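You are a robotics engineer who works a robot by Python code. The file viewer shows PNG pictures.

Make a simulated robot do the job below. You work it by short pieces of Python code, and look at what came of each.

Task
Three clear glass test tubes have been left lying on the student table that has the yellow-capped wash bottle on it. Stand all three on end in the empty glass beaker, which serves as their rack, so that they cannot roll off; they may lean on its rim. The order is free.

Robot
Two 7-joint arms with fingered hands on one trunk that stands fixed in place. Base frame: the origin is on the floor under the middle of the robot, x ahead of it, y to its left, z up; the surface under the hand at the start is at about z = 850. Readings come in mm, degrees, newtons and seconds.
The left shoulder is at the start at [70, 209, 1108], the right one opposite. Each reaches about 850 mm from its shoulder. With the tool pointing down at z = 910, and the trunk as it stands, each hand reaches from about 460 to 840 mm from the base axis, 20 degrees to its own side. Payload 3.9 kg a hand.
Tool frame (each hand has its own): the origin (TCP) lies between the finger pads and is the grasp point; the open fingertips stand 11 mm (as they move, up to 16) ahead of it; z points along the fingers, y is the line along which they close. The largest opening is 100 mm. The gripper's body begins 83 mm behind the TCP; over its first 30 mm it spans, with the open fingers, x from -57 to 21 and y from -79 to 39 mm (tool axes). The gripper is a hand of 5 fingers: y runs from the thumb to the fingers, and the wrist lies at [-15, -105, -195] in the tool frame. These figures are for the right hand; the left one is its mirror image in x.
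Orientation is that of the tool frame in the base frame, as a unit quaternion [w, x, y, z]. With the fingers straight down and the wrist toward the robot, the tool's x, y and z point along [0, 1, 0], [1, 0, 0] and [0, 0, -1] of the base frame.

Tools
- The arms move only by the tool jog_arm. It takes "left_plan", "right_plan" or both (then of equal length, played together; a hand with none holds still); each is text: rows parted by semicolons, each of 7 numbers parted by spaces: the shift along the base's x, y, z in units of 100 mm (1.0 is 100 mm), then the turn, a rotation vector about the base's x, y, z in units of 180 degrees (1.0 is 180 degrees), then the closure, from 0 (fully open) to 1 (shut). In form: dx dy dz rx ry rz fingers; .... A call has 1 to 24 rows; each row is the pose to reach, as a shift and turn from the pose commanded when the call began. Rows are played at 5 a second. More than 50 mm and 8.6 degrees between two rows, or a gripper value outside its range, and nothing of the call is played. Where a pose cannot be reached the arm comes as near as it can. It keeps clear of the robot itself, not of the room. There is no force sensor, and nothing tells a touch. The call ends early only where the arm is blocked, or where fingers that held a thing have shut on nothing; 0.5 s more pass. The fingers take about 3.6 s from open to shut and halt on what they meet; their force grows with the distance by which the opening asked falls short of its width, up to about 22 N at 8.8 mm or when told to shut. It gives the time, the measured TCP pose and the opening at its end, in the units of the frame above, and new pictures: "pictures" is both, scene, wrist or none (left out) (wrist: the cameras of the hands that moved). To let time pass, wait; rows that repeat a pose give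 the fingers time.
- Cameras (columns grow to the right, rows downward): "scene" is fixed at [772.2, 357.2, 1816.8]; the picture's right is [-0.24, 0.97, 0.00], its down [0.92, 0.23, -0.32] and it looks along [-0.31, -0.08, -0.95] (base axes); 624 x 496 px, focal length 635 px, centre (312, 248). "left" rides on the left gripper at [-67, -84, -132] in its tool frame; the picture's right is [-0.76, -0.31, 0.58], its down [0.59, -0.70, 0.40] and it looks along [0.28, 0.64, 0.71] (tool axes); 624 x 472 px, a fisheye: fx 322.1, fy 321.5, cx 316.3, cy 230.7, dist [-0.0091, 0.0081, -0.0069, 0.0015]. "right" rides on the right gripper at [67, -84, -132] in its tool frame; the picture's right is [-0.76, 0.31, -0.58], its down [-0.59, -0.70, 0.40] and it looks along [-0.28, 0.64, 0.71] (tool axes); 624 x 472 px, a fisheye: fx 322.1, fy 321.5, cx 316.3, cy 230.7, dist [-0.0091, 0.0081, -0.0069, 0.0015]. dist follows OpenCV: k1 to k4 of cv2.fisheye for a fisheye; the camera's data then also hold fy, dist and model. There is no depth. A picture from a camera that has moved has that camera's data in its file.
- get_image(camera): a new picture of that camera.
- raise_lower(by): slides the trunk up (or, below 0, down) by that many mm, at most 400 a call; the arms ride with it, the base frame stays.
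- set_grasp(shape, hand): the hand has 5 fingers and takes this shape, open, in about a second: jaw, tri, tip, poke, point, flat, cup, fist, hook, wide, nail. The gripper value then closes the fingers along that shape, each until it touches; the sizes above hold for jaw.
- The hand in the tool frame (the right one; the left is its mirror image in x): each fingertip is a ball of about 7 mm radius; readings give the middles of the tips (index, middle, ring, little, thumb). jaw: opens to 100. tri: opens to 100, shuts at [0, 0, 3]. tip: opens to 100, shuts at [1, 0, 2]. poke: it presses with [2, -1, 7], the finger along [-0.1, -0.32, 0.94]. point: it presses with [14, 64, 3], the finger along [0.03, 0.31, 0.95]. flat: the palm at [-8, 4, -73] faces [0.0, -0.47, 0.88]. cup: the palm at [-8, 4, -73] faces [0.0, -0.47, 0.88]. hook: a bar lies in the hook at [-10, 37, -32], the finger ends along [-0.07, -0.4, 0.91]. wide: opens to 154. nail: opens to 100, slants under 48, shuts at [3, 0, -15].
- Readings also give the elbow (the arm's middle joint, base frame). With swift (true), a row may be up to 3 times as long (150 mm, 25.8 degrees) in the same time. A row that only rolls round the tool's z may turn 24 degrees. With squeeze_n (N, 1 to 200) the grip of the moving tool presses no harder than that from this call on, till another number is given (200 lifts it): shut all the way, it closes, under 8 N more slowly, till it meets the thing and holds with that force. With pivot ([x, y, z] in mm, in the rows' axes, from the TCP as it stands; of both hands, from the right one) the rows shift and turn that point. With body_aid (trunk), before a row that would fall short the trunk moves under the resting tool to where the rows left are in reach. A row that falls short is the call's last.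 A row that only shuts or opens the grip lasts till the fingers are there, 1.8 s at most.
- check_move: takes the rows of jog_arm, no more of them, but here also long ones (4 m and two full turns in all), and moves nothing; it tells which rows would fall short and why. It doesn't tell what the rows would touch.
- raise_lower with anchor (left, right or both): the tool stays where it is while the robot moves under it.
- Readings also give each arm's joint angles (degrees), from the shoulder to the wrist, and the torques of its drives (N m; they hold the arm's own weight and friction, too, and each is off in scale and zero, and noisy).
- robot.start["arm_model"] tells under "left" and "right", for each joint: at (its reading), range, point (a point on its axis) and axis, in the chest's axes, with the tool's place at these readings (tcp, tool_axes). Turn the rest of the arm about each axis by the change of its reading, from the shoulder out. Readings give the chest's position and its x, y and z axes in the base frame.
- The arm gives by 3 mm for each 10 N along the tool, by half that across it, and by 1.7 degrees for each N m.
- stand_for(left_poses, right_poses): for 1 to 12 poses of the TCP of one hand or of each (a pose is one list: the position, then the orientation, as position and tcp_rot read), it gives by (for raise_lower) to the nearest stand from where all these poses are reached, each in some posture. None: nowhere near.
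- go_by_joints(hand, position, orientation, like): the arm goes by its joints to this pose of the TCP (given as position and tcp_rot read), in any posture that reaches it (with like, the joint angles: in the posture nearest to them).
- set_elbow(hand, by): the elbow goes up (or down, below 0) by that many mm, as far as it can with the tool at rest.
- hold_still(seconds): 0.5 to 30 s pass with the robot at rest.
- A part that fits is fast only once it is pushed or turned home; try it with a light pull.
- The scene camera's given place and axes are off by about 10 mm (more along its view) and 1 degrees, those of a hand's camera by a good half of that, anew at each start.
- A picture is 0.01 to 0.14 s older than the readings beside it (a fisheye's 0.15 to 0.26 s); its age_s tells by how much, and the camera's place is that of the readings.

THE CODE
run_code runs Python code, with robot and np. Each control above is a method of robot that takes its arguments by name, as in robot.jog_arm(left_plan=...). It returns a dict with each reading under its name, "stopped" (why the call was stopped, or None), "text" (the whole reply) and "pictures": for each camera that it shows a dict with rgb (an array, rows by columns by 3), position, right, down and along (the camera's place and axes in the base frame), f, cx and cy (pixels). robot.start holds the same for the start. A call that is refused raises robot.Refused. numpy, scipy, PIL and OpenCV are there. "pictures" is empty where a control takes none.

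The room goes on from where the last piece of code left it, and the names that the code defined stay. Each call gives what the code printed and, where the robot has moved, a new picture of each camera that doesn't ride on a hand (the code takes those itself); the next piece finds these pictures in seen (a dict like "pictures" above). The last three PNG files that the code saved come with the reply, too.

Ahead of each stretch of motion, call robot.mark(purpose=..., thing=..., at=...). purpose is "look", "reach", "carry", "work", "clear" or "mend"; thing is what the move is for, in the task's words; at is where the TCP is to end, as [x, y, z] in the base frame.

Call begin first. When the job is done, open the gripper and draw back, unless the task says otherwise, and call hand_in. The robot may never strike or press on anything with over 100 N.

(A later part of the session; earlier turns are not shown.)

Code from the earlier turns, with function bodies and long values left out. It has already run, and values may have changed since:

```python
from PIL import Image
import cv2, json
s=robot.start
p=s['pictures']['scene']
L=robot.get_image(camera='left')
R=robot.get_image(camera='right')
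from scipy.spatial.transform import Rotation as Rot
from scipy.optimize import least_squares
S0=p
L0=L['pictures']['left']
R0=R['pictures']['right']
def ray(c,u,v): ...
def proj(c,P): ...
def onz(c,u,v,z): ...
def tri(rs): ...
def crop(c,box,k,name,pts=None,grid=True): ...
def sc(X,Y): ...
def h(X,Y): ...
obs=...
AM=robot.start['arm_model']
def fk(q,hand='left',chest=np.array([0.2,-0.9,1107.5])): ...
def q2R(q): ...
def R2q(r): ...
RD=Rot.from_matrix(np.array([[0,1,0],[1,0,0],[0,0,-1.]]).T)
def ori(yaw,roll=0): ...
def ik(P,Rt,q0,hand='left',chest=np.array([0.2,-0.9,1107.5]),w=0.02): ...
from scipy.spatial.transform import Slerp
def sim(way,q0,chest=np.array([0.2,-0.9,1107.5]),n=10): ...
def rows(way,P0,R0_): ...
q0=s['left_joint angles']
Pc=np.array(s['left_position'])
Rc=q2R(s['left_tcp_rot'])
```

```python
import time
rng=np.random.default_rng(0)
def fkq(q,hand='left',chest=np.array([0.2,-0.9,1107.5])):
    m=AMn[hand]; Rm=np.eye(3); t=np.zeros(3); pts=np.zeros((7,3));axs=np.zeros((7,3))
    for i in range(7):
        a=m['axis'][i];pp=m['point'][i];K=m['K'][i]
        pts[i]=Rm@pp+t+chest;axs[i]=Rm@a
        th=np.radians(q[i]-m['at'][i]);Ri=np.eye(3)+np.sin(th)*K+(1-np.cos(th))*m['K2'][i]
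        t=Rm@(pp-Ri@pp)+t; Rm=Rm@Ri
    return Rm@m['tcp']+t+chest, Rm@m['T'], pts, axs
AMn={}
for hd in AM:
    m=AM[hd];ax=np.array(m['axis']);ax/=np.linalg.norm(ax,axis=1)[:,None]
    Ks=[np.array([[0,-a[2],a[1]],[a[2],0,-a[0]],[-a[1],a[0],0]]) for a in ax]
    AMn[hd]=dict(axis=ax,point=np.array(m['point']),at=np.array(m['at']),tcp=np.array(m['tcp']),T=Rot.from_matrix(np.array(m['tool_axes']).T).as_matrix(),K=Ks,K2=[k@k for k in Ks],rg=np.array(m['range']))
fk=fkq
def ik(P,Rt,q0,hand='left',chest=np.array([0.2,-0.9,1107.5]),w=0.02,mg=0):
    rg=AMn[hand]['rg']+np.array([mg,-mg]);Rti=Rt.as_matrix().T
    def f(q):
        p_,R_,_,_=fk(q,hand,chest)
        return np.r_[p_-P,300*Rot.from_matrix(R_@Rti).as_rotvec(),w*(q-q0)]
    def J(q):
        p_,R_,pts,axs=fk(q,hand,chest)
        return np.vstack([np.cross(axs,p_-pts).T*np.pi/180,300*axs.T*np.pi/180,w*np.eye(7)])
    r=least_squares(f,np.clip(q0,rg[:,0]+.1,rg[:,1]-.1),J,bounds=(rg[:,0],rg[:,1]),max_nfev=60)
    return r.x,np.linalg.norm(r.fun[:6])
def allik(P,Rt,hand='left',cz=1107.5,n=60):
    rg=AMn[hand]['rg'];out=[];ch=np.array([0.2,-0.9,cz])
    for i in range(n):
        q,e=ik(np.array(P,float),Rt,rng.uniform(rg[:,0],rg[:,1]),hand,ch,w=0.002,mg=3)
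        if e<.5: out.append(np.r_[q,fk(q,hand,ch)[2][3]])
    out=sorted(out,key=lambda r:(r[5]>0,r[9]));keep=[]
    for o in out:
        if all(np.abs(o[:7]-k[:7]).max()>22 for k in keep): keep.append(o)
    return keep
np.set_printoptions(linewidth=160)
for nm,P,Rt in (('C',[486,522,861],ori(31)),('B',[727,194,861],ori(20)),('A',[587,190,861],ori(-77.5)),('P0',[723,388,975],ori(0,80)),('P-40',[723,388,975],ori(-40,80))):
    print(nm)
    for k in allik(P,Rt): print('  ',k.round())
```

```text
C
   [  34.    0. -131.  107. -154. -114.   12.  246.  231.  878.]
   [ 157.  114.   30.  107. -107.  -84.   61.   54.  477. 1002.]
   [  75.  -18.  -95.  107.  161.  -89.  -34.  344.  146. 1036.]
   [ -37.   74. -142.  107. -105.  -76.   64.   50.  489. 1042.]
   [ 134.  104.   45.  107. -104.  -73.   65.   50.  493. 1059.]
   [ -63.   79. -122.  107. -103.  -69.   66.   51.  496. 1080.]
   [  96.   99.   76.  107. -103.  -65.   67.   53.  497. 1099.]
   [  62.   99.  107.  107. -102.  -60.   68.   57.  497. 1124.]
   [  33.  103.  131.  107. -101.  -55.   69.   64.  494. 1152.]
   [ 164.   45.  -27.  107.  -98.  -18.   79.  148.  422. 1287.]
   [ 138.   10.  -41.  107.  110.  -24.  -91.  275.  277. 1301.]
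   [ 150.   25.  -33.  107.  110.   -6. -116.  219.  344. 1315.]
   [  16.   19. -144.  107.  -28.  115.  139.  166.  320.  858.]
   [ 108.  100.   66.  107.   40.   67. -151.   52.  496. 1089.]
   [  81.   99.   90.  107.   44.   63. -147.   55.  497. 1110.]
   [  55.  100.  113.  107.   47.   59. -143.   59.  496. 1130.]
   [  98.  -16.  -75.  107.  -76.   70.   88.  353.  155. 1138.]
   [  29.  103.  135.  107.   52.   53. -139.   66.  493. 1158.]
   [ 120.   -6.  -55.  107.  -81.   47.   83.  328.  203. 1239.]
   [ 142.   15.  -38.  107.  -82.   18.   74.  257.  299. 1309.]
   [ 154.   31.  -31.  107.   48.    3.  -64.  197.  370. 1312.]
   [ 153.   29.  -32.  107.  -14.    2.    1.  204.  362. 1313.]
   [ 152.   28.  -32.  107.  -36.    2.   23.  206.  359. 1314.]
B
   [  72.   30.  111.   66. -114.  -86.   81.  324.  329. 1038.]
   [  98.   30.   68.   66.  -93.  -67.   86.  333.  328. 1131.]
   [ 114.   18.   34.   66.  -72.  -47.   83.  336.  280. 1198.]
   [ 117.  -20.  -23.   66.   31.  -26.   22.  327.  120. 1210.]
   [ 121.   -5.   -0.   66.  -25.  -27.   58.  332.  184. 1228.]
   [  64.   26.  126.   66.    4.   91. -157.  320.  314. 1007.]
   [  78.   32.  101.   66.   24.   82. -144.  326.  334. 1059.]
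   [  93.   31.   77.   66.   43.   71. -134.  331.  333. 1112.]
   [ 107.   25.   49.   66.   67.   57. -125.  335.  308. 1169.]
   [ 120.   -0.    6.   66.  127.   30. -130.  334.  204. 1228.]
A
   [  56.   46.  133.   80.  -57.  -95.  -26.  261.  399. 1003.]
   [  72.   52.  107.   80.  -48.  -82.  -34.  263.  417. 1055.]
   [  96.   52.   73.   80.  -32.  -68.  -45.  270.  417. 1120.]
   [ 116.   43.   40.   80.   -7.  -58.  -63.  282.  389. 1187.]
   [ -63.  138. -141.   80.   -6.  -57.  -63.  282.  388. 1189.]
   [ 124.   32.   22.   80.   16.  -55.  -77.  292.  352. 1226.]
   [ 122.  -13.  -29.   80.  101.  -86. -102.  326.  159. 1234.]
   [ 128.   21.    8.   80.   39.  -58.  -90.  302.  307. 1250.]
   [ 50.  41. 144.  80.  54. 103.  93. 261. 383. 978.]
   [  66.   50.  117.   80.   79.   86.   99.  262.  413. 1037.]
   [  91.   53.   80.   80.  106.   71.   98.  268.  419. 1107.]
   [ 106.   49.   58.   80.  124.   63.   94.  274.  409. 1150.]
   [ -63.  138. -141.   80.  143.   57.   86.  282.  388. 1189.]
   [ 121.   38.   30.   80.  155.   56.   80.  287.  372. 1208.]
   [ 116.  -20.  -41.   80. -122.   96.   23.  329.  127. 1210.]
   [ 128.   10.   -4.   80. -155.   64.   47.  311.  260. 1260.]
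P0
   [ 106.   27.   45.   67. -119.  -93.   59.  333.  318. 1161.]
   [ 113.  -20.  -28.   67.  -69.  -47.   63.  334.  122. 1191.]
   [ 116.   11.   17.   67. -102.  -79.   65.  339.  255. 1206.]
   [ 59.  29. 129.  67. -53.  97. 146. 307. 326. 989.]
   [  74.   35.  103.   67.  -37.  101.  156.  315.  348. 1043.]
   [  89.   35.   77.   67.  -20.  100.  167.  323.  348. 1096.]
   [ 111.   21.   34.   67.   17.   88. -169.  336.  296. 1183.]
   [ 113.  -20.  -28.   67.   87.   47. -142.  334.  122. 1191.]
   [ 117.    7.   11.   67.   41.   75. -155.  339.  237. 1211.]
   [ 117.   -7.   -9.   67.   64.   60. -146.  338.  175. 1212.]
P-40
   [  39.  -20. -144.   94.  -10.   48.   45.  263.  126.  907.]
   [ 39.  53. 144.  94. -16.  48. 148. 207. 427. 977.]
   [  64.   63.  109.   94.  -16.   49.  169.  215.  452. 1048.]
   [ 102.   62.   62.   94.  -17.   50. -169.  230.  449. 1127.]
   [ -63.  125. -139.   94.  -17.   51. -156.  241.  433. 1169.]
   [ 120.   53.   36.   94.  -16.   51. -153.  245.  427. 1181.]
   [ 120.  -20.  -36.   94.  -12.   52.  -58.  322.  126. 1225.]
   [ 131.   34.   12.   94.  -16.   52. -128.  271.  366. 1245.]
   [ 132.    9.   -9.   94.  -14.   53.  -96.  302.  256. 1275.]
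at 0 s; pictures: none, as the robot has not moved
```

```python
qh,e=ik(np.array([486,522,1000.]),ori(31),np.array([115,97,76,107,-103,-75,67.]))
print(qh,e)
for t in np.linspace(0,1,11):
    q=np.array(q0)*(1-t)+qh*t;p_,R_,pts,_=fk(q);print(round(t,1),p_,R_[:,2].round(2),pts[3],pts[5])
for py in (10,-10,-30):
    print('place yaw',py)
    way=[([486,522,861],ori(31)),([500,510,960],ori(31)),([723,388,1100],ori(py,75)),([723,388,975],ori(py,75)),([690,350,1060],ori(py,75)),
     ([727,194,960],ori(20)),([727,194,861],ori(20)),([727,194,960],ori(20)),([723,388,1100],ori(py,85)),([723,388,975],ori(py,85)),([690,350,1060],ori(py,75)),
     ([587,190,960],ori(-77.5)),([587,190,861],ori(-77.5)),([587,190,960],ori(-77.5)),([723,388,1100],ori(py,90)),([723,388,975],ori(py,90))]
    sim(way,qh,n=6)
crop(S0,(460,0,600,180),7,'a.png',pts=proj(S0,Rc.apply(np.array(s['left_fingertips']))+Pc))
crop(L0,(180,120,420,440),4,'b.png',pts=proj(L0,Rc.apply(np.array(s['left_fingertips']))+Pc))
crop(S0,(0,0,120,140),8,'c.png',pts=proj(S0,q2R(s['right_tcp_rot']).apply(np.array(s['right_fingertips']))+s['right_position']))
```

```text
[116.7  97.6  79.7 105.3 -84.5 -92.3  65.9] 0.003983347233346222
0.0 [ 360.6  470.2 1188.5] [ 0. -0. -1.] [  68.7  497.5 1110.6] [ 259.2  437.6 1383.3]
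0.1 [ 388.6  570.9 1226.6] [ 0.1  0.5 -0.8] [  68.8  497.5 1109.4] [ 277.7  442.  1369.4]
0.2 [ 399.   635.4 1301.1] [ 0.   0.9 -0.4] [  68.7  497.5 1108.1] [ 295.1  446.5 1354.1]
0.3 [ 406.4  644.9 1388.6] [-0.1  1.   0.2] [  68.6  497.5 1106.9] [ 311.4  450.9 1337.6]
0.4 [ 425.4  598.8 1457.4] [-0.   0.7  0.7] [  68.4  497.5 1105.7] [ 326.5  455.2 1319.9]
0.5 [ 462.1  516.3 1478. ] [0.1 0.1 1. ] [  68.   497.5 1104.5] [ 340.4  459.6 1301.2]
0.6 [ 510.1  430.3 1434.6] [ 0.3 -0.4  0.8] [  67.6  497.5 1103.2] [ 352.9  463.9 1281.5]
0.7 [ 552.4  375.4 1332.9] [ 0.5 -0.8  0.4] [  67.   497.5 1102.1] [ 364.   468.1 1260.9]
0.8 [ 569.   374.6 1200.1] [ 0.6 -0.8 -0.3] [  66.2  497.4 1100.9] [ 373.6  472.3 1239.6]
0.9 [ 546.5  430.1 1076.3] [ 0.4 -0.5 -0.8] [  65.4  497.4 1099.8] [ 381.7  476.5 1217.5]
1.0 [ 486.  522. 1000.] [ 0.  0. -1.] [  64.5  497.3 1098.7] [ 388.2  480.6 1194.9]
place yaw 10
[486 522 861] [ 108.    99.9   65.9  106.8 -102.9  -67.3   66.1] err 0.0 elbow [  52.   496.3 1088.8] wr [ 388.2  480.6 1056. ]
[500 510 960] [114.3  96.4  75.  106.1 -90.  -85.   67.7] err 0.0 elbow [  70.   497.4 1099. ] wr [ 402.2  468.6 1155. ]
[ 723  388 1100] [ 107.9   24.7   64.2   53.9 -112.1 -103.7   45.3] err 0.0 elbow [ 334.1  303.7 1179.1] wr [ 651.5  188.1 1164.9]
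[723 388 975] [  97.3   23.5   60.    53.4 -116.1 -100.5   56.3] err 0.0 elbow [ 344.4  299.1 1127.7] wr [ 651.5  188.1 1039.9]
[ 690  350 1060] [ 106.9   27.9   64.5   68.2 -107.5 -116.4   59.3] err 0.0 elbow [ 329.6  319.1 1172.9] wr [ 618.5  150.1 1124.9]
[727 194 960] [ 97.6  32.2  85.5  66.4 -90.5 -84.4  83.2] err 0.0 elbow [ 327.9  336.3 1139.4] wr [ 623.1  172.1 1154.9]
[727 194 861] [ 89.6  31.9  81.7  66.3 -99.6 -73.8  85.3] err 0.0 elbow [ 330.4  335.1 1101.2] wr [ 623.1  172.1 1055.9]
[727 194 960] [ 97.6  32.2  85.5  66.4 -90.5 -84.4  83.2] err 0.0 elbow [ 327.9  336.3 1139.4] wr [ 623.1  172.1 1154.9]
[ 723  388 1100] [ 106.7   22.9   59.5   54.2 -116.4 -105.5   45.4] err 0.0 elbow [ 338.2  296.5 1172.5] wr [ 652.9  179.8 1131.9]
[723 388 975] [  94.9   20.    56.    49.9 -119.6 -103.    55.9] err 0.0 elbow [ 349.8  283.4 1114.8] wr [ 652.9  179.8 1006.9]
[ 690  350 1060] [ 106.9   27.9   64.4   68.2 -107.4 -116.4   59.3] err 0.0 elbow [ 329.6  319.  1173.1] wr [ 618.5  150.1 1124.9]
[587 190 960] [ 91.8  53.1  95.1  79.8 -35.5 -87.2 -27.9] err 0.0 elbow [ 266.9  420.4 1116.3] wr [ 578.8  295.9 1155. ]
[587 190 861] [ 81.8  53.   93.4  79.7 -41.8 -75.8 -37.9] err 0.0 elbow [ 265.4  420.2 1081.3] wr [ 578.8  295.9 1056. ]
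[587 190 960] [ 91.8  53.1  95.   79.8 -35.5 -87.2 -27.9] err 0.0 elbow [ 266.9  420.4 1116.4] wr [ 578.8  295.9 1155. ]
[ 723  388 1100] [ 101.4   24.4   67.7   54.2 -126.4 -108.7   42.6] err 0.0 elbow [ 340.8  301.8 1150.7] wr [ 653.3  177.7 1114.9]
[723 388 975] [  89.6   20.6   64.1   47.9 -129.5 -105.9   52.8] err 0.0 elbow [ 349.2  284.3 1092.5] wr [653.3 177.7 989.9]
place yaw -10
[486 522 861] [ 108.    99.9   65.9  106.8 -102.9  -67.3   66.1] err 0.0 elbow [  52.   496.3 1088.8] wr [ 388.2  480.6 1056. ]
[500 510 960] [114.3  96.4  75.  106.1 -90.  -85.   67.7] err 0.0 elbow [  70.   497.4 1099. ] wr [ 402.2  468.6 1155. ]
[ 723  388 1100] [ 112.4   42.3   66.1   79.1 -125.5  -88.    36.6] err 0.0 elbow [ 288.7  381.8 1184.3] wr [ 587.4  224.6 1164.9]
[723 388 975] [ 101.7   40.9   61.1   78.7 -134.5  -86.1   50.2] err 0.0 elbow [ 303.  377. 1141.] wr [ 587.4  224.6 1039.9]
[ 690  350 1060] [ 109.9   43.9   66.    90.  -124.4  -98.8   47.6] err 0.0 elbow [ 287.2  388.  1173.4] wr [ 554.4  186.6 1124.9]
[727 194 960] [ 97.3  32.2  85.9  66.4 -90.8 -84.6  83.2] err 0.0 elbow [ 328.   336.3 1138.4] wr [ 623.1  172.1 1154.9]
[727 194 861] [ 89.3  31.9  82.1  66.3 -99.9 -74.   85.3] err 0.0 elbow [ 330.3  335.3 1100.2] wr [ 623.1  172.1 1055.9]
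[727 194 960] [ 97.3  32.2  85.9  66.4 -90.8 -84.6  83.2] err 0.0 elbow [ 328.   336.3 1138.4] wr [ 623.1  172.1 1154.9]
[ 723  388 1100] [ 112.6   40.8   60.6   80.5 -132.4  -90.5   39.7] err 0.0 elbow [ 292.9  376.5 1184.2] wr [ 585.9  216.3 1131.9]
[723 388 975] [ 100.7   37.9   56.3   77.5 -139.5  -90.9   53.7] err 0.0 elbow [ 311.6  365.4 1136.6] wr [ 585.9  216.3 1006.9]
[ 690  350 1060] [ 111.    43.5   64.6   90.  -123.9  -98.4   48.1] err 0.0 elbow [ 287.   386.9 1177.1] wr [ 554.4  186.6 1124.9]
[587 190 960] [ 96.8  53.1  87.8  79.8 -32.7 -84.3 -30.4] err 0.0 elbow [ 265.6  420.6 1129.8] wr [ 578.8  295.9 1155. ]
[587 190 861] [ 86.9  53.   86.1  79.7 -38.6 -73.  -40.3] err 0.0 elbow [ 266.8  420.2 1094.9] wr [ 578.8  295.9 1056. ]
[587 190 960] [ 96.9  53.1  87.8  79.8 -32.6 -84.3 -30.4] err 0.0 elbow [ 265.6  420.6 1129.8] wr [ 578.8  295.9 1155. ]
[ 723  388 1100] [ 103.7   43.1   71.2   80.8 -142.   -93.8   35.7] err 0.0 elbow [ 295.7  384.  1152.7] wr [ 585.6  214.3 1114.9]
[723 388 975] [  92.3   39.8   66.8   76.4 -148.9  -94.2   49.4] err 0.0 elbow [ 309.3  371.4 1105.3] wr [585.6 214.3 989.9]
place yaw -30
[486 522 861] [ 108.    99.9   65.9  106.8 -102.9  -67.3   66.1] err 0.0 elbow [  52.   496.3 1088.8] wr [ 388.2  480.6 1056. ]
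[500 510 960] [114.3  96.4  75.  106.1 -90.  -85.   67.7] err 0.0 elbow [  70.   497.4 1099. ] wr [ 402.2  468.6 1155. ]
[ 723  388 1100] [ 113.5   57.2   68.4   91.9 -136.9  -63.9   20.1] err 0.0 elbow [ 238.9  435.1 1169.1] wr [ 539.7  280.8 1164.9]
[723 388 975] [ 101.1   56.3   64.7   91.5 -154.1  -62.5   37.3] err 0.0 elbow [ 251.4  432.7 1130.2] wr [ 539.7  280.8 1039.9]
[ 690  350 1060] [ 110.    59.2   68.7  102.7 -140.2  -73.6   30.4] err 0.0 elbow [ 234.7  441.3 1155.8] wr [ 506.7  242.8 1124.9]
[727 194 960] [ 97.3  32.2  85.9  66.4 -90.7 -84.6  83.2] err 0.0 elbow [ 328.   336.3 1138.5] wr [ 623.1  172.1 1154.9]
[727 194 861] [ 89.3  31.9  82.1  66.3 -99.8 -73.9  85.3] err 0.0 elbow [ 330.3  335.2 1100.3] wr [ 623.1  172.1 1055.9]
[727 194 960] [ 97.3  32.2  85.9  66.4 -90.7 -84.6  83.2] err 0.0 elbow [ 328.   336.3 1138.5] wr [ 623.1  172.1 1154.9]
[ 723  388 1100] [ 113.6   56.8   63.5   94.1 -149.7  -65.9   26.9] err 0.0 elbow [ 240.3  434.5 1167.4] wr [ 535.5  273.5 1131.9]
[723 388 975] [ 101.3   53.9   58.9   91.3 -164.   -68.3   45.2] err 0.0 elbow [ 259.7  425.8 1129.7] wr [ 535.5  273.5 1006.9]
[ 690  350 1060] [ 113.3   58.5   64.5  102.7 -139.7  -72.9   31.9] err 0.0 elbow [ 234.5  439.5 1164.5] wr [ 506.7  242.8 1124.9]
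[587 190 960] [102.1  52.8  80.2  79.8 -29.4 -81.5 -33.2] err 0.0 elbow [ 264.4  419.7 1144. ] wr [ 578.8  295.9 1155. ]
[587 190 861] [ 92.2  52.6  78.5  79.7 -34.9 -70.1 -43. ] err 0.0 elbow [ 268.5  419.  1109.1] wr [ 578.8  295.9 1056. ]
[587 190 960] [102.1  52.8  80.2  79.8 -29.4 -81.5 -33.2] err 0.0 elbow [ 264.4  419.7 1144.1] wr [ 578.8  295.9 1155. ]
[ 723  388 1100] [ 102.9   58.7   74.8   94.6 -158.   -68.    24.1] err 0.0 elbow [ 241.7  439.2 1138.8] wr [ 534.4  271.7 1114.9]
[723 388 975] [ 109.8   47.7   43.1   90.6 -164.   -72.4   56.2] err 0.0 elbow [ 274.2  407.3 1157.9] wr [534.4 271.7 989.9]
at 0 s; pictures: a.png, b.png, c.png
```

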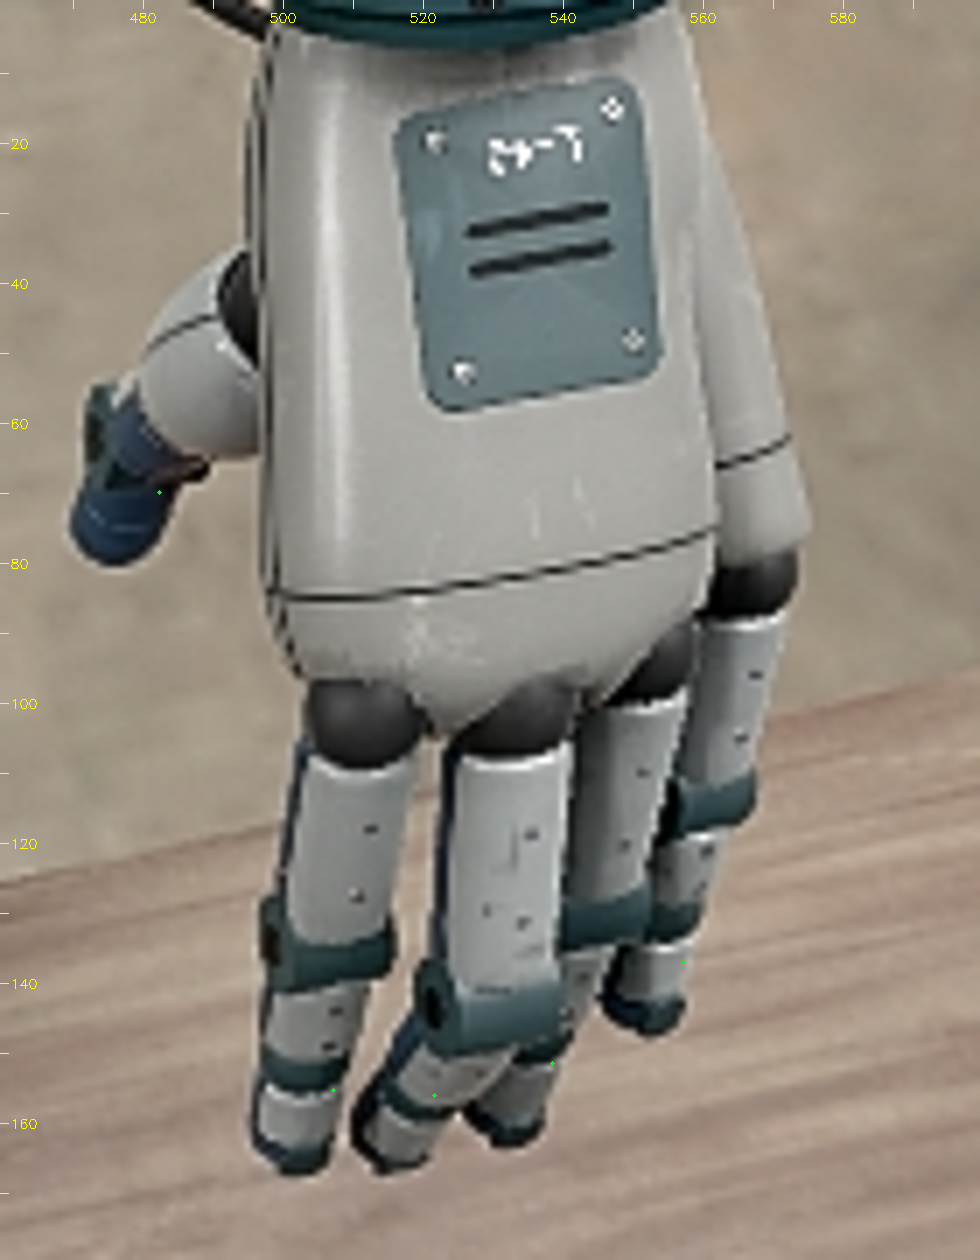

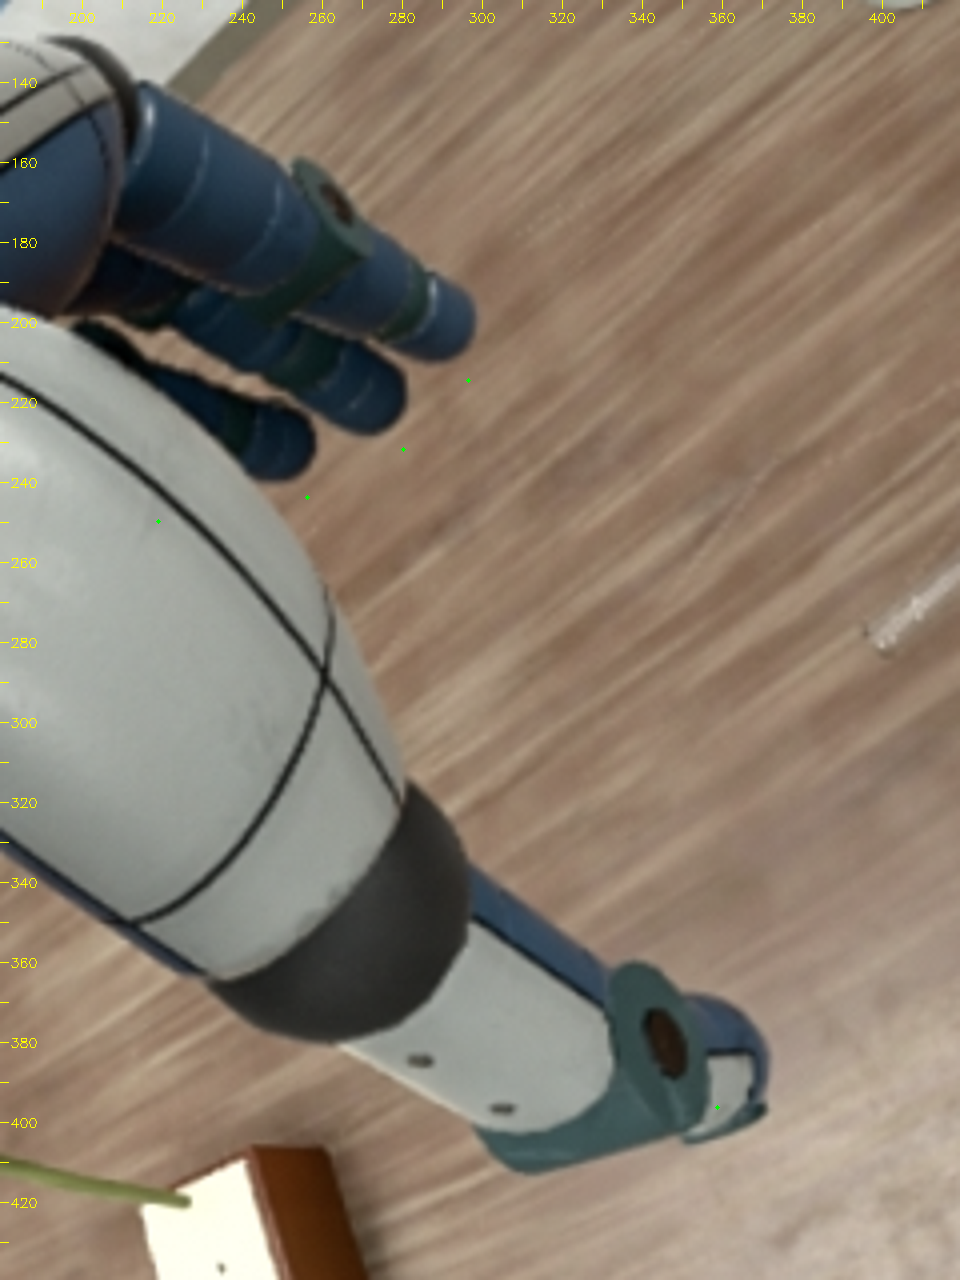

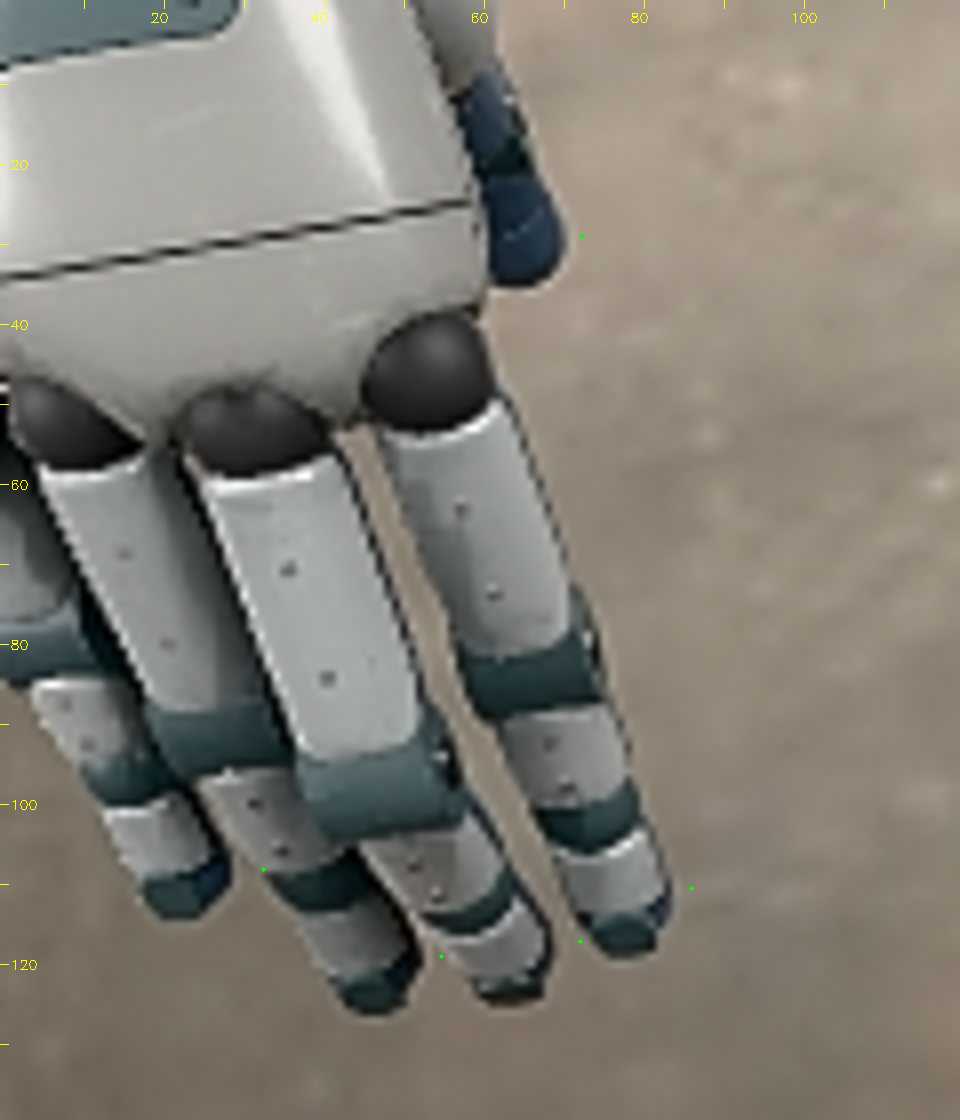

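```python
from scipy import ndimage as ndi
def tipfit(c,c0,r0,a0,a1):
    g=c['rgb'][...,0].astype(float)
    cen=np.array(c0,float);r=r0
    for it in range(3):
        E=[]
        for a in np.radians(np.linspace(a0,a1,25)):
            rr=np.arange(r-3,r+3.01,.1);v=ndi.map_coordinates(g,[cen[1]+rr*np.sin(a),cen[0]+rr*np.cos(a)],order=3)
            k=np.argmax(np.gradient(ndi.gaussian_filter1d(v,4)));E.append(cen+rr[k]*np.array([np.cos(a),np.sin(a)]))
        E=np.array(E)
        x=least_squares(lambda x:np.r_[np.linalg.norm(E-x[:2],axis=1)-x[2],.3*(x[2]-r0)],[*cen,r],loss='soft_l1',f_scale=.3).x
        cen,r=x[:2],x[2]
    return np.r_[cen,r]
tl=[tipfit(L0,(287.3,198.8),11.2,-40,110),tipfit(L0,(270.6,217.7),10.7,-30,110),tipfit(L0,(248.2,229.4),10.3,-20,110),None,tipfit(L0,(355,385.5),17,-90,10)]
print(tl)
tr=[tipfit(R0,(337,211),11.2,70,220),tipfit(R0,(354,228.5),10.7,70,210),tipfit(R0,(376.5,241),10.3,70,200),None,tipfit(R0,(268,399),17,170,270)]
print(tr)
Pr=np.array(s['right_position']);Rr=q2R(s['right_tcp_rot'])
print(proj(R0,Rr.apply(np.array(s['right_fingertips']))+Pr))
print(proj(L0,Rc.apply(np.array(s['left_fingertips']))+Pc))
# views: (kind, nominal cam, tool rotation)
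def corr(v,X):
    kind,c,Rt=v[:3];x=X[{'s':0,'l':6,'r':12}[kind]:][:6]
    if Rt is None: Rt=Rot.identity()
    dR=Rot.from_rotvec(Rt.apply(np.radians(x[3:])));d=dict(c)
    d['position']=c['position']+Rt.apply(x[:3])
    for k in('right','down','along'): d[k]=dR.apply(c[k])
    return d
views=[('s',S0,None),('l',L0,Rc),('r',R0,Rr)]
def ortho(c,z,x0=250,x1=1000,y0=-150,y1=800,res=1.0):
    xs=np.arange(x0,x1,res);ys=np.arange(y0,y1,res);G=np.stack(np.meshgrid(xs,ys,indexing='ij'),-1)
    uv=proj(c,np.c_[G.reshape(-1,2),np.full(G.shape[0]*G.shape[1],z)]).reshape(G.shape).astype(np.float32)
    return cv2.remap(c['rgb'],uv[...,0],uv[...,1],cv2.INTER_CUBIC)
tipobs=[]
for i in (0,1,2,4):
    tipobs.append((1,Rc.apply(s['left_fingertips'][i])+Pc,tl[i][:2],1.2))
    tipobs.append((2,Rr.apply(s['right_fingertips'][i])+Pr,tr[i][:2],1.2))
tipobs+= [(0,Rc.apply(s['left_fingertips'][4])+Pc,(476.6,73),1.),(0,Rc.apply(s['left_fingertips'][0])+Pc,(501.8,160),1.5),
          (0,Rr.apply(s['right_fingertips'][4])+Pr,(63.5,28.3),1.),(0,Rr.apply(s['right_fingertips'][0])+Pr,(76.5,111.5),1.5)]
ptobs={k:[(i,uv) for i,uv in enumerate(o) if uv] for k,o in obs.items()}
ptz={k:8 for k in ptobs if '_' in k};ptz['base']=2
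matches=[]
def solve(X0):
    keys=list(ptobs)
    cs=[corr(v,X0) for v in views]
    P0=np.array([tri([ray(cs[i],*uv) for i,uv in ptobs[k]])[0] for k in keys])
    def f(x):
        X=x[:19];P=x[19:].reshape(-1,3);cs=[corr(v,X) for v in views]
        r=[X[:18]/np.array([10,10,15,1,1,1]+[6,6,6,.6,.6,.6]*2),[(X[18]-850)/10]]
        for i,Pw,uv,sg in tipobs: r.append((proj(cs[i],Pw)[0]-uv)/sg)
        for k,Pw in zip(keys,P):
            for i,uv in ptobs[k]: r.append((proj(cs[i],Pw)[0]-uv)/1.2)
            if k in ptz: r.append([(Pw[2]-X[18]-ptz[k])/1.5])
        for i,j,D,uvj,W in matches:
            c=cs[i];d=D@np.array([c['right'],c['down'],c['along']]);Pw=c['position']+d*((X[18]-c['position'][2])/d[:,2:3])
            r.append(np.einsum('nij,nj->ni',W,proj(cs[j],Pw)-uvj).ravel())
        return np.concatenate(r)
    r=least_squares(f,np.r_[X0,P0.ravel()],loss='soft_l1',f_scale=1.5)
    sd=np.sqrt(np.diag(np.linalg.inv(r.jac.T@r.jac)))
    with np.printoptions(precision=2):
        print('scene',r.x[:6],'\nleft',r.x[6:12],sd[6:12],'\nright',r.x[12:18],'\ntable %.1f +- %.1f'%(r.x[18],sd[18]),'rms %.2f'%np.sqrt(np.mean(r.fun**2)))
        print('tipres',r.fun[19:19+2*len(tipobs)].round(1))
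    pts=dict(zip(keys,r.x[19:].reshape(-1,3)))
    for n,k in enumerate(keys): print(k,pts[k],sd[19+3*n:22+3*n])
    return r.x[:19],pts
X,PT=solve(np.r_[np.zeros(18),850.])
Image.fromarray(np.vstack([ortho(corr(v,X),X[18],res=1.5) for v in views])).save('a.png')
```

```text
[array([287.9, 199.5,  10.7]), array([270.8, 217.9,  10.6]), array([248.7, 230.1,  10. ]), None, array([352.8, 386.9,  18.9])]
[array([336.4, 211.3,  10.7]), array([353.8, 229. ,  10.6]), array([375.9, 241.6,  10.1]), None, array([268.1, 397.8,  15.9])]
[[336.  212.7]
 [351.8 229.2]
 [374.4 242.1]
 [412.2 247.2]
 [271.1 391.8]]
[[296.6 214.7]
 [280.3 231.9]
 [256.4 243.9]
 [219.2 250. ]
 [358.9 396.4]]
scene [-6.8   0.92 -3.59  0.58  0.05  0.2 ] 
left [ 5.2  -3.04  9.95  0.3  -0.33  0.4 ] [1.12 1.1  1.42 0.39 0.27 0.27] 
right [-2.06  4.02  4.93  0.13 -0.26 -0.26] 
table 849.3 +- 4.6 rms 0.43
tipres [ 0.2  0.1  0.4  0.2  0.7  0.2 -0.6 -0.3 -1.3  0.6  0.2  0.4 -0.  -0.5  0.  -0.2  0.2  0.2 -0.5 -0.3 -0.  -0.   0.  -0.3]
A_bot [461.2 166.9 857.2] [2.4 1.9 4.7]
A_top [607.2 198.3 858. ] [2.6 1.8 4.6]
B_bot [763.3  81.  857. ] [3.4 2.3 4.7]
B_top [712.3 220.1 857.1] [3.1 1.9 4.7]
C_bot [545. 419. 857.] [2.5 2.1 4.7]
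C_top [468.8 546.6 857.6] [2.4 2.9 4.7]
rim [719.1 389.6 942.2] [2.7 1.8 4.3]
base [718.3 390.  851.2] [3.2 2.  4.8]
at 0 s; pictures: a.png
```

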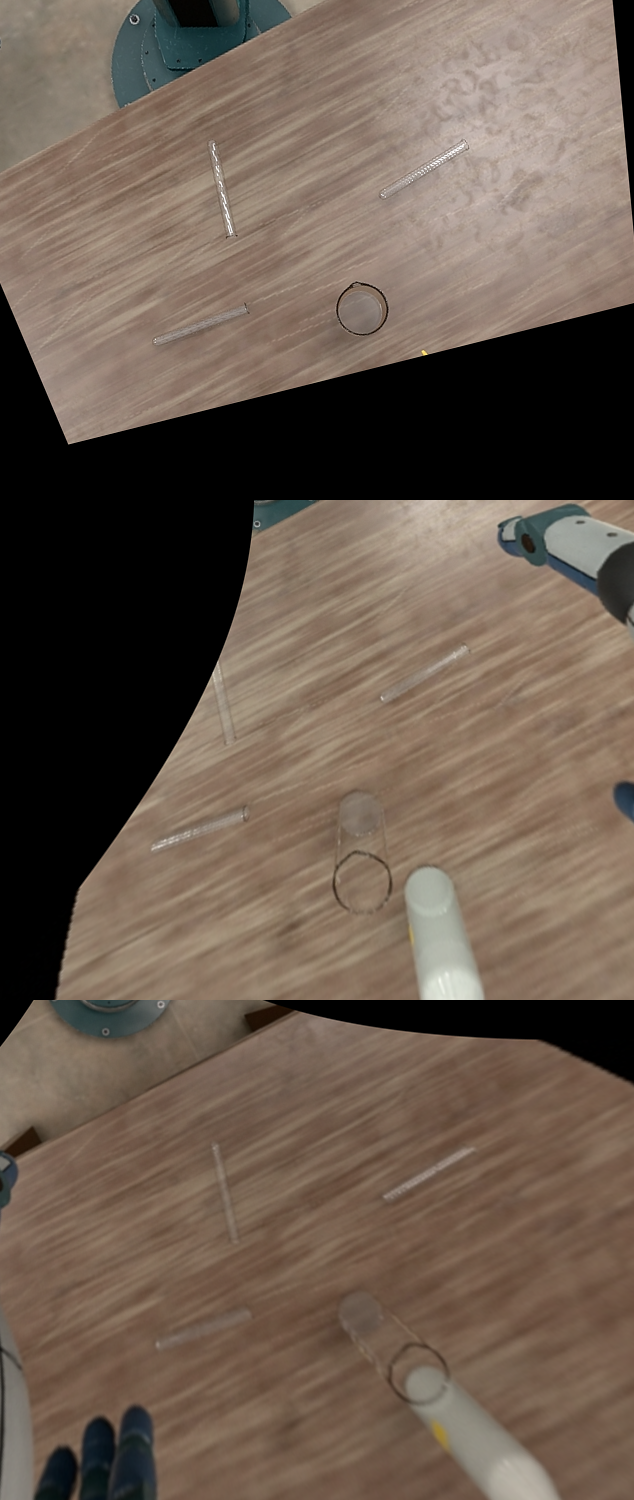

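```python
cmd=dict(P=Pc.copy(),R=Rc,g=0.)
def ease(n): 
    t=np.linspace(0,1,n+1)[1:];return t-0.7*np.sin(2*np.pi*t)/(2*np.pi)
def bez(pts,t):
    pts=[np.array(p,float) for p in pts]
    while len(pts)>1: pts=[a*(1-t)+b*t for a,b in zip(pts[:-1],pts[1:])]
    return pts[0]
def path(P,Rt,g,n,via=(),r0=0.,r1=1.,frm=None):
    f=frm or cmd;sl=Slerp([0,1],Rot.concatenate([f['R'],Rt]))
    return [(bez([f['P'],*via,P],t),sl(np.clip((t-r0)/(r1-r0),0,1)),f['g']+(g-f['g'])*min(1,t*1.3)) for t in np.clip(ease(n),0,1)]
def steps(way):
    w=[(cmd['P'],cmd['R'],0)]+way
    return max(np.linalg.norm(a[0]-b[0]) for a,b in zip(w,w[1:])),max(np.degrees((a[1]*b[1].inv()).magnitude()) for a,b in zip(w,w[1:]))
def show(r):
    print('stopped',r['stopped'],'t',r['clock'])
    for k in('left_position','left_grip_width','left_fingertips','left_joint angles','left_joint torques','left_elbow','chest position'): print(k,r[k])
    print('cmd',cmd['P'],'rot err',np.degrees((q2R(r['left_tcp_rot'])*cmd['R'].inv()).as_rotvec()))
def check(way): 
    print(steps(way));t=robot.check_move(left_plan=rows(way,cmd['P'],cmd['R']))['text'];print(t);return 'would fall short' not in t
def go(way,**kw):
    global last
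    last=robot.jog_arm(left_plan=rows(way,cmd['P'],cmd['R']),**kw)
    cmd.update(P=np.array(way[-1][0],float),R=way[-1][1],g=way[-1][2])
    show(last)
    if last['stopped']: print(last['text'])
    return last
def snap(name='left.png'):
    c=robot.get_image(camera='left')['pictures']['left']
    if name: Image.fromarray(c['rgb']).resize((1248,944),Image.BICUBIC).save(name)
    return ('l',c,q2R(last['left_tcp_rot']),last)
way=path([580,192.4,930],ori(-77.9),0.58,22,via=[[500,330,1130]])
if check(way):
    robot.mark(purpose='reach',thing='first test tube',at=[580,192,861])
    r=robot.set_grasp(shape='tri',hand='left');show(r)
    go(way)
    V1=snap()
```

```text
(np.float64(34.03170674472317), np.float64(7.983053262986111))
every row is in reach
left fingertips at the last pose, as now bent (base frame): [[587.0, 138.0, 931.0], [604.0, 139.0, 926.0], [620.0, 142.0, 930.0], [634.0, 149.0, 951.0], [569.0, 249.0, 928.0]]
stopped None t 0.9
left_position [359.7, 470.6, 1188.1]
left_grip_width 99.9
left_fingertips [[-9.7, 55.5, -0.4], [9.2, 56.6, 4.3], [23.8, -14.2, -33.5], [35.2, -12.8, -41.1], [0.4, -57.7, 2.8]]
left_joint angles [139.1, 95.6, 96.1, 110.8, 18.3, 150.2, 149.6]
left_joint torques [3.85, -6.45, 6.36, -0.83, -0.35, -0.8, -0.01]
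left_elbow [71.0, 499.2, 1110.9]
chest position [0.2, -0.9, 1107.5]
cmd [ 359.7  470.6 1188.1] rot err [0. 0. 0.]
stopped None t 5.7
left_position [582.3, 193.1, 929.7]
left_grip_width 43.1
left_fingertips [[-8.8, 28.2, 3.1], [9.6, 27.9, 3.8], [23.0, -16.5, -41.2], [34.0, -15.0, -47.7], [-0.1, -29.0, 2.4]]
left_joint angles [105.0, 53.2, 71.5, 81.6, 110.1, 75.2, 99.0]
left_joint torques [15.37, -0.64, 9.84, -1.15, 0.76, -0.13, -0.03]
left_elbow [263.2, 423.6, 1151.7]
chest position [0.4, -1.0, 1107.5]
cmd [580.  192.4 930. ] rot err [0.2 0.3 0.1]
at 6 s; pictures: scene, left.png
```

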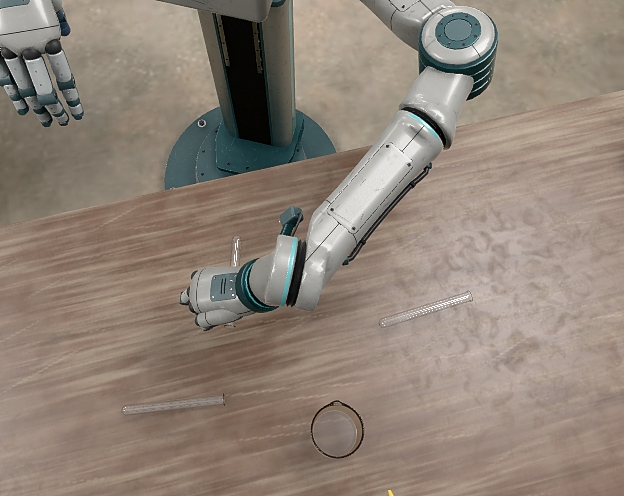

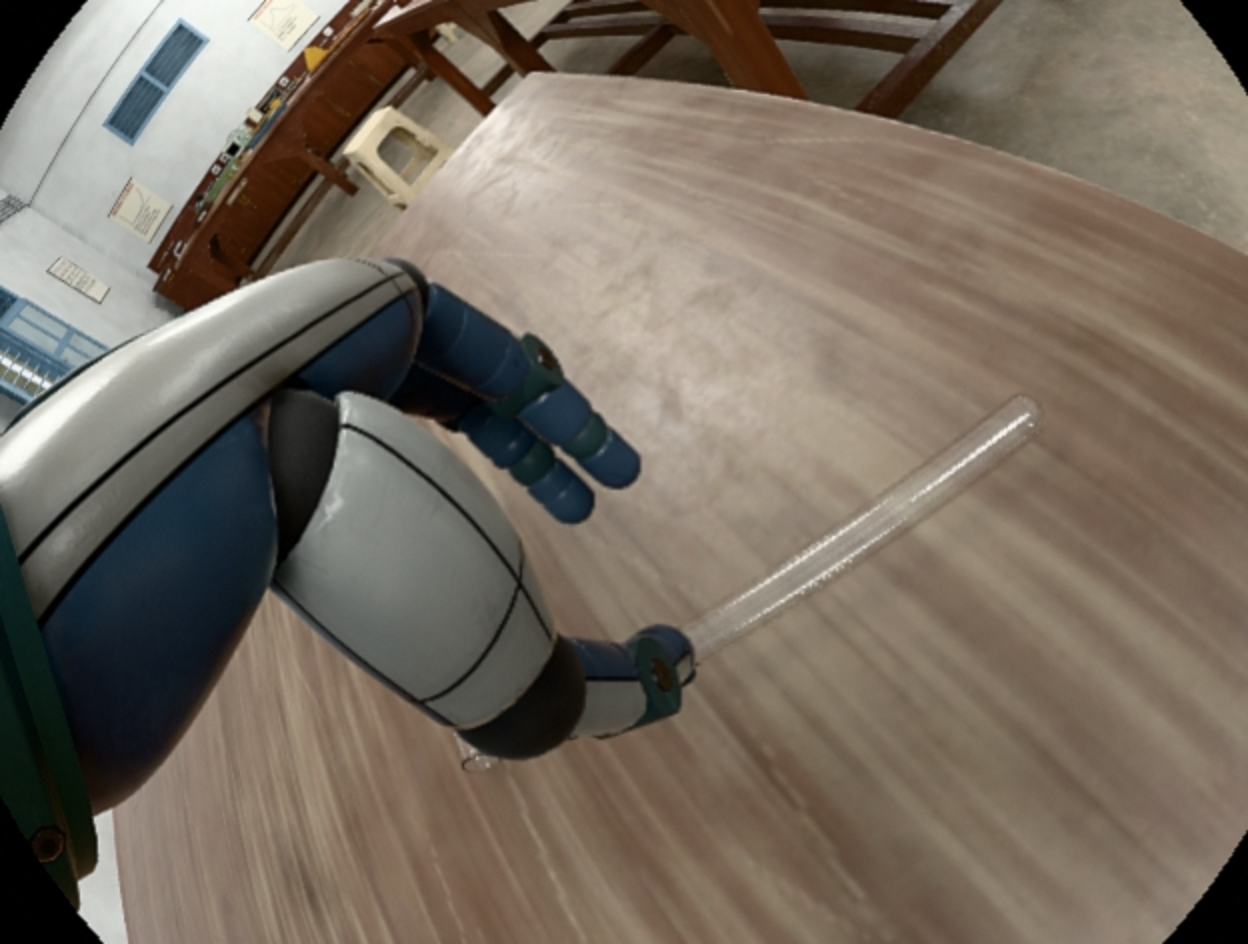

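```python
def toolpose(c):
    # tool pose from a left picture's nominal camera data
    M=np.array([c['right'],c['down'],c['along']]).T;Rt=Rot.from_matrix(M@CM.T)
    return c['position']-Rt.apply(CP),Rt
CM=Rc.as_matrix().T@np.array([L0['right'],L0['down'],L0['along']]).T;CP=Rc.inv().apply(L0['position']-Pc)
print(CP,toolpose(V1[1])[0])
views.append(V1[:3])
def handmask(kind):
    m=np.zeros((496 if kind=='s' else 472,624),np.uint8);m[4:-4,4:-4]=255
    if kind=='l': cv2.fillPoly(m,[np.array([(0,200),(190,120),(305,180),(335,250),(385,380),(370,420),(290,420),(220,385),(130,320),(60,472),(0,472)])],0)
    if kind=='r': cv2.fillPoly(m,[np.array([(624,220),(430,135),(320,195),(330,330),(240,380),(250,430),(624,472)])],0)
    if kind!='s':
        yy,xx=np.mgrid[:472,:624];m[np.hypot(xx-316,yy-231)>335]=0
    return m
def segd(P,a,b):
    a=a[:2];b=b[:2];t=np.clip((P-a)@(b-a)/((b-a)@(b-a)),0,1);return np.linalg.norm(P-a-t[...,None]*(b-a),axis=-1)
xs=np.arange(250,1000,1.);ys=np.arange(-150,800,1.);G=np.stack(np.meshgrid(xs,ys,indexing='ij'),-1)
def prep(v,X,sig=1.5):
    c=corr(v,X);o=ortho(c,X[18]).astype(np.float32);g=np.log(o[...,1]+10)
    m=ortho(dict(c,rgb=handmask(v[0])),X[18])>250
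    e0=np.array([542,-222.]);e1=np.array([42.7,738.6]);nrm=np.array([(e1-e0)[1],-(e1-e0)[0]]);nrm/=np.linalg.norm(nrm)
    m&=((G-e0)@nrm>20)&((G-e0)@nrm<600)
    for k in 'ABC': m&=segd(G,PT[k+'_bot'],PT[k+'_top'])>26
    cp=c['position']
    for b,hh in ((PT['base'],100),(np.array([835,497,850.]),220)):
        k=(cp[2]-850)/max(cp[2]-850-hh,5);m&=segd(G,b,cp+(b-cp)*k)>45*min(k,1.6)+5
    m&=np.linalg.norm(G-cp[:2],axis=-1)<1.8*(cp[2]-850)
    if v[0]=='s': m&=G[...,1]<520
    return cv2.GaussianBlur(g,(0,0),sig)-cv2.GaussianBlur(g,(0,0),7),m,c
def match(i,j,X,hw=22):
    a,ma,ci=prep(views[i],X);b,mb,cj=prep(views[j],X);m=ma&mb
    D=[];U=[];W=[];sh=[]
    for x in range(hw+10,a.shape[0]-hw-10,28):
        for y in range(hw+10,a.shape[1]-hw-10,28):
            if not m[x-hw:x+hw+1,y-hw:y+hw+1].all(): continue
            T=a[x-hw:x+hw+1,y-hw:y+hw+1];B=b[x-hw-9:x+hw+10,y-hw-9:y+hw+10]
            cc=cv2.matchTemplate(B,T,cv2.TM_CCOEFF_NORMED);k=np.unravel_index(cc.argmax(),cc.shape)
            if cc.max()<.75 or min(k)==0 or max(k)==18: continue
            try: rho,Wm=cv2.findTransformECC(T,B,np.array([[1,0,k[1]],[0,1,k[0]]],np.float32),cv2.MOTION_TRANSLATION,(3,40,1e-5),None,1)
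            except cv2.error: continue
            d=np.array([Wm[1,2]-9,Wm[0,2]-9]);gx,gy=np.gradient(T/T.std())
            H=np.array([[np.mean(gx*gx),np.mean(gx*gy)],[np.mean(gx*gy),np.mean(gy*gy)]])
            C=np.linalg.inv(H)*2*(1-rho)/4+np.eye(2)*.25**2
            P=np.r_[G[x,y],X[18]];Q=P+np.r_[d,0];uv=proj(cj,Q)[0]
            J=np.array([proj(cj,Q+[1,0,0])[0]-uv,proj(cj,Q+[0,1,0])[0]-uv]).T
            W.append(np.linalg.cholesky(np.linalg.inv(J@C@J.T)).T);U.append(uv);sh.append(d)
            D.append(np.linalg.solve(np.array([ci['right'],ci['down'],ci['along']]).T,P-ci['position']))
    print(i,j,len(D),np.median(sh,axis=0) if sh else None)
    return (i,j,np.array(D),np.array(U),np.array(W))
c=V1[1];Pt,Rt=toolpose(c)
for i,(a0,a1) in ((0,(-20,130)),(1,(-20,140))):
    Pw=Rt.apply(last['left_fingertips'][i])+Pt;u0=proj(corr(V1,X),Pw)[0];t=tipfit(c,u0,12,a0,a1);print(u0,t);tipobs.append((3,Pw,t[:2],1.2))
ptobs['A_bot'].append((3,h(1039,403)))
for it in range(2):
    matches=[m for m in (match(i,j,X) for i,j in((0,1),(0,2),(1,2),(0,3),(1,3),(2,3))) if len(m[2])]
    X,PT=solve(X)
Image.fromarray(np.hstack([ortho(corr(views[i],X),X[18]+8,420,660,100,260,.25) for i in (0,3)])).save('a.png')
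R1=robot.get_image(camera='right')['pictures']['right']
crop(R1,(100,60,320,260),5,'b.png',pts=proj(corr(('r',R1,Rr),X),Rt.apply(np.array(last['left_fingertips']))+Pt))
```

```text
[ -65.8  -83.1 -131.3] [581.5 194.4 931. ]
[307.9 231.1] [307.8 232.   12.2]
[284.4 251. ] [285.  249.8  11.9]
0 1 104 [-1.   0.4]
0 2 163 [-1.9  0.1]
1 2 189 [-0.5 -0.8]
0 3 31 [0.  0.4]
1 3 16 [ 2.5 -2.6]
2 3 34 [ 2.8 -0.2]
scene [ 1.54  6.86 -4.36  0.34  0.56  0.47] 
left [ 3.68 -2.87  9.37  0.42 -0.3   0.01] [0.26 0.31 0.44 0.04 0.03 0.07] 
right [-5.4   3.93  5.93 -0.1  -0.23 -0.76] 
table 849.1 +- 0.6 rms 0.69
tipres [-0.2  0.3 -1.6 -1.1  0.3  0.3 -2.5 -1.2 -1.6  0.5 -1.4 -0.3 -1.8 -0.3 -4.7 -0.9 -1.  -0.2 -1.5 -1.1  1.7 -1.2  0.6 -1.8 -0.6 -0.4 -1.   1.2]
A_bot [461.  167.3 856.8] [0.8 0.9 1.4]
A_top [608.2 199.  858. ] [1.5 1.3 1.6]
B_bot [764.9  82.7 857.1] [1.5 1.5 1.4]
B_top [713.1 221.4 857.1] [1.5 1.4 1.4]
C_bot [544.6 419.4 856.9] [1.3 1.3 1.5]
C_top [467.5 546.8 857.4] [1.3 1.5 1.5]
rim [719.5 391.4 942. ] [1.5 1.3 2.3]
base [718.1 391.4 851.1] [1.4 1.4 1.4]
0 1 105 [ 0.1 -0.1]
0 2 167 [-0.1  0.1]
1 2 187 [ 0.  -0.1]
0 3 32 [-0.4  0.7]
1 3 16 [ 1.  -2.4]
2 3 35 [-0. -0.]
scene [ 1.72  6.69 -4.39  0.34  0.57  0.46] 
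left [ 3.76 -2.8   9.42  0.42 -0.31  0.02] [0.26 0.31 0.43 0.04 0.03 0.07] 
right [-5.29  3.93  5.97 -0.1  -0.23 -0.75] 
table 849.1 +- 0.6 rms 0.68
tipres [-0.1  0.3 -1.5 -1.   0.4  0.3 -2.4 -1.2 -1.6  0.5 -1.3 -0.2 -1.7 -0.2 -4.5 -0.9 -1.1 -0.2 -1.5 -1.2  1.7 -1.2  0.6 -1.9 -0.5 -0.4 -1.   1.2]
A_bot [461.  167.3 856.8] [0.8 0.9 1.4]
A_top [608.2 199.  858. ] [1.5 1.3 1.6]
B_bot [764.9  82.7 857.1] [1.5 1.5 1.4]
B_top [713.1 221.4 857. ] [1.5 1.4 1.4]
C_bot [544.6 419.5 856.9] [1.3 1.3 1.5]
C_top [467.6 546.8 857.3] [1.3 1.5 1.5]
rim [719.6 391.4 942. ] [1.4 1.3 2.3]
base [718.2 391.4 851.1] [1.4 1.4 1.4]
at 6 s; pictures: a.png, b.png
```

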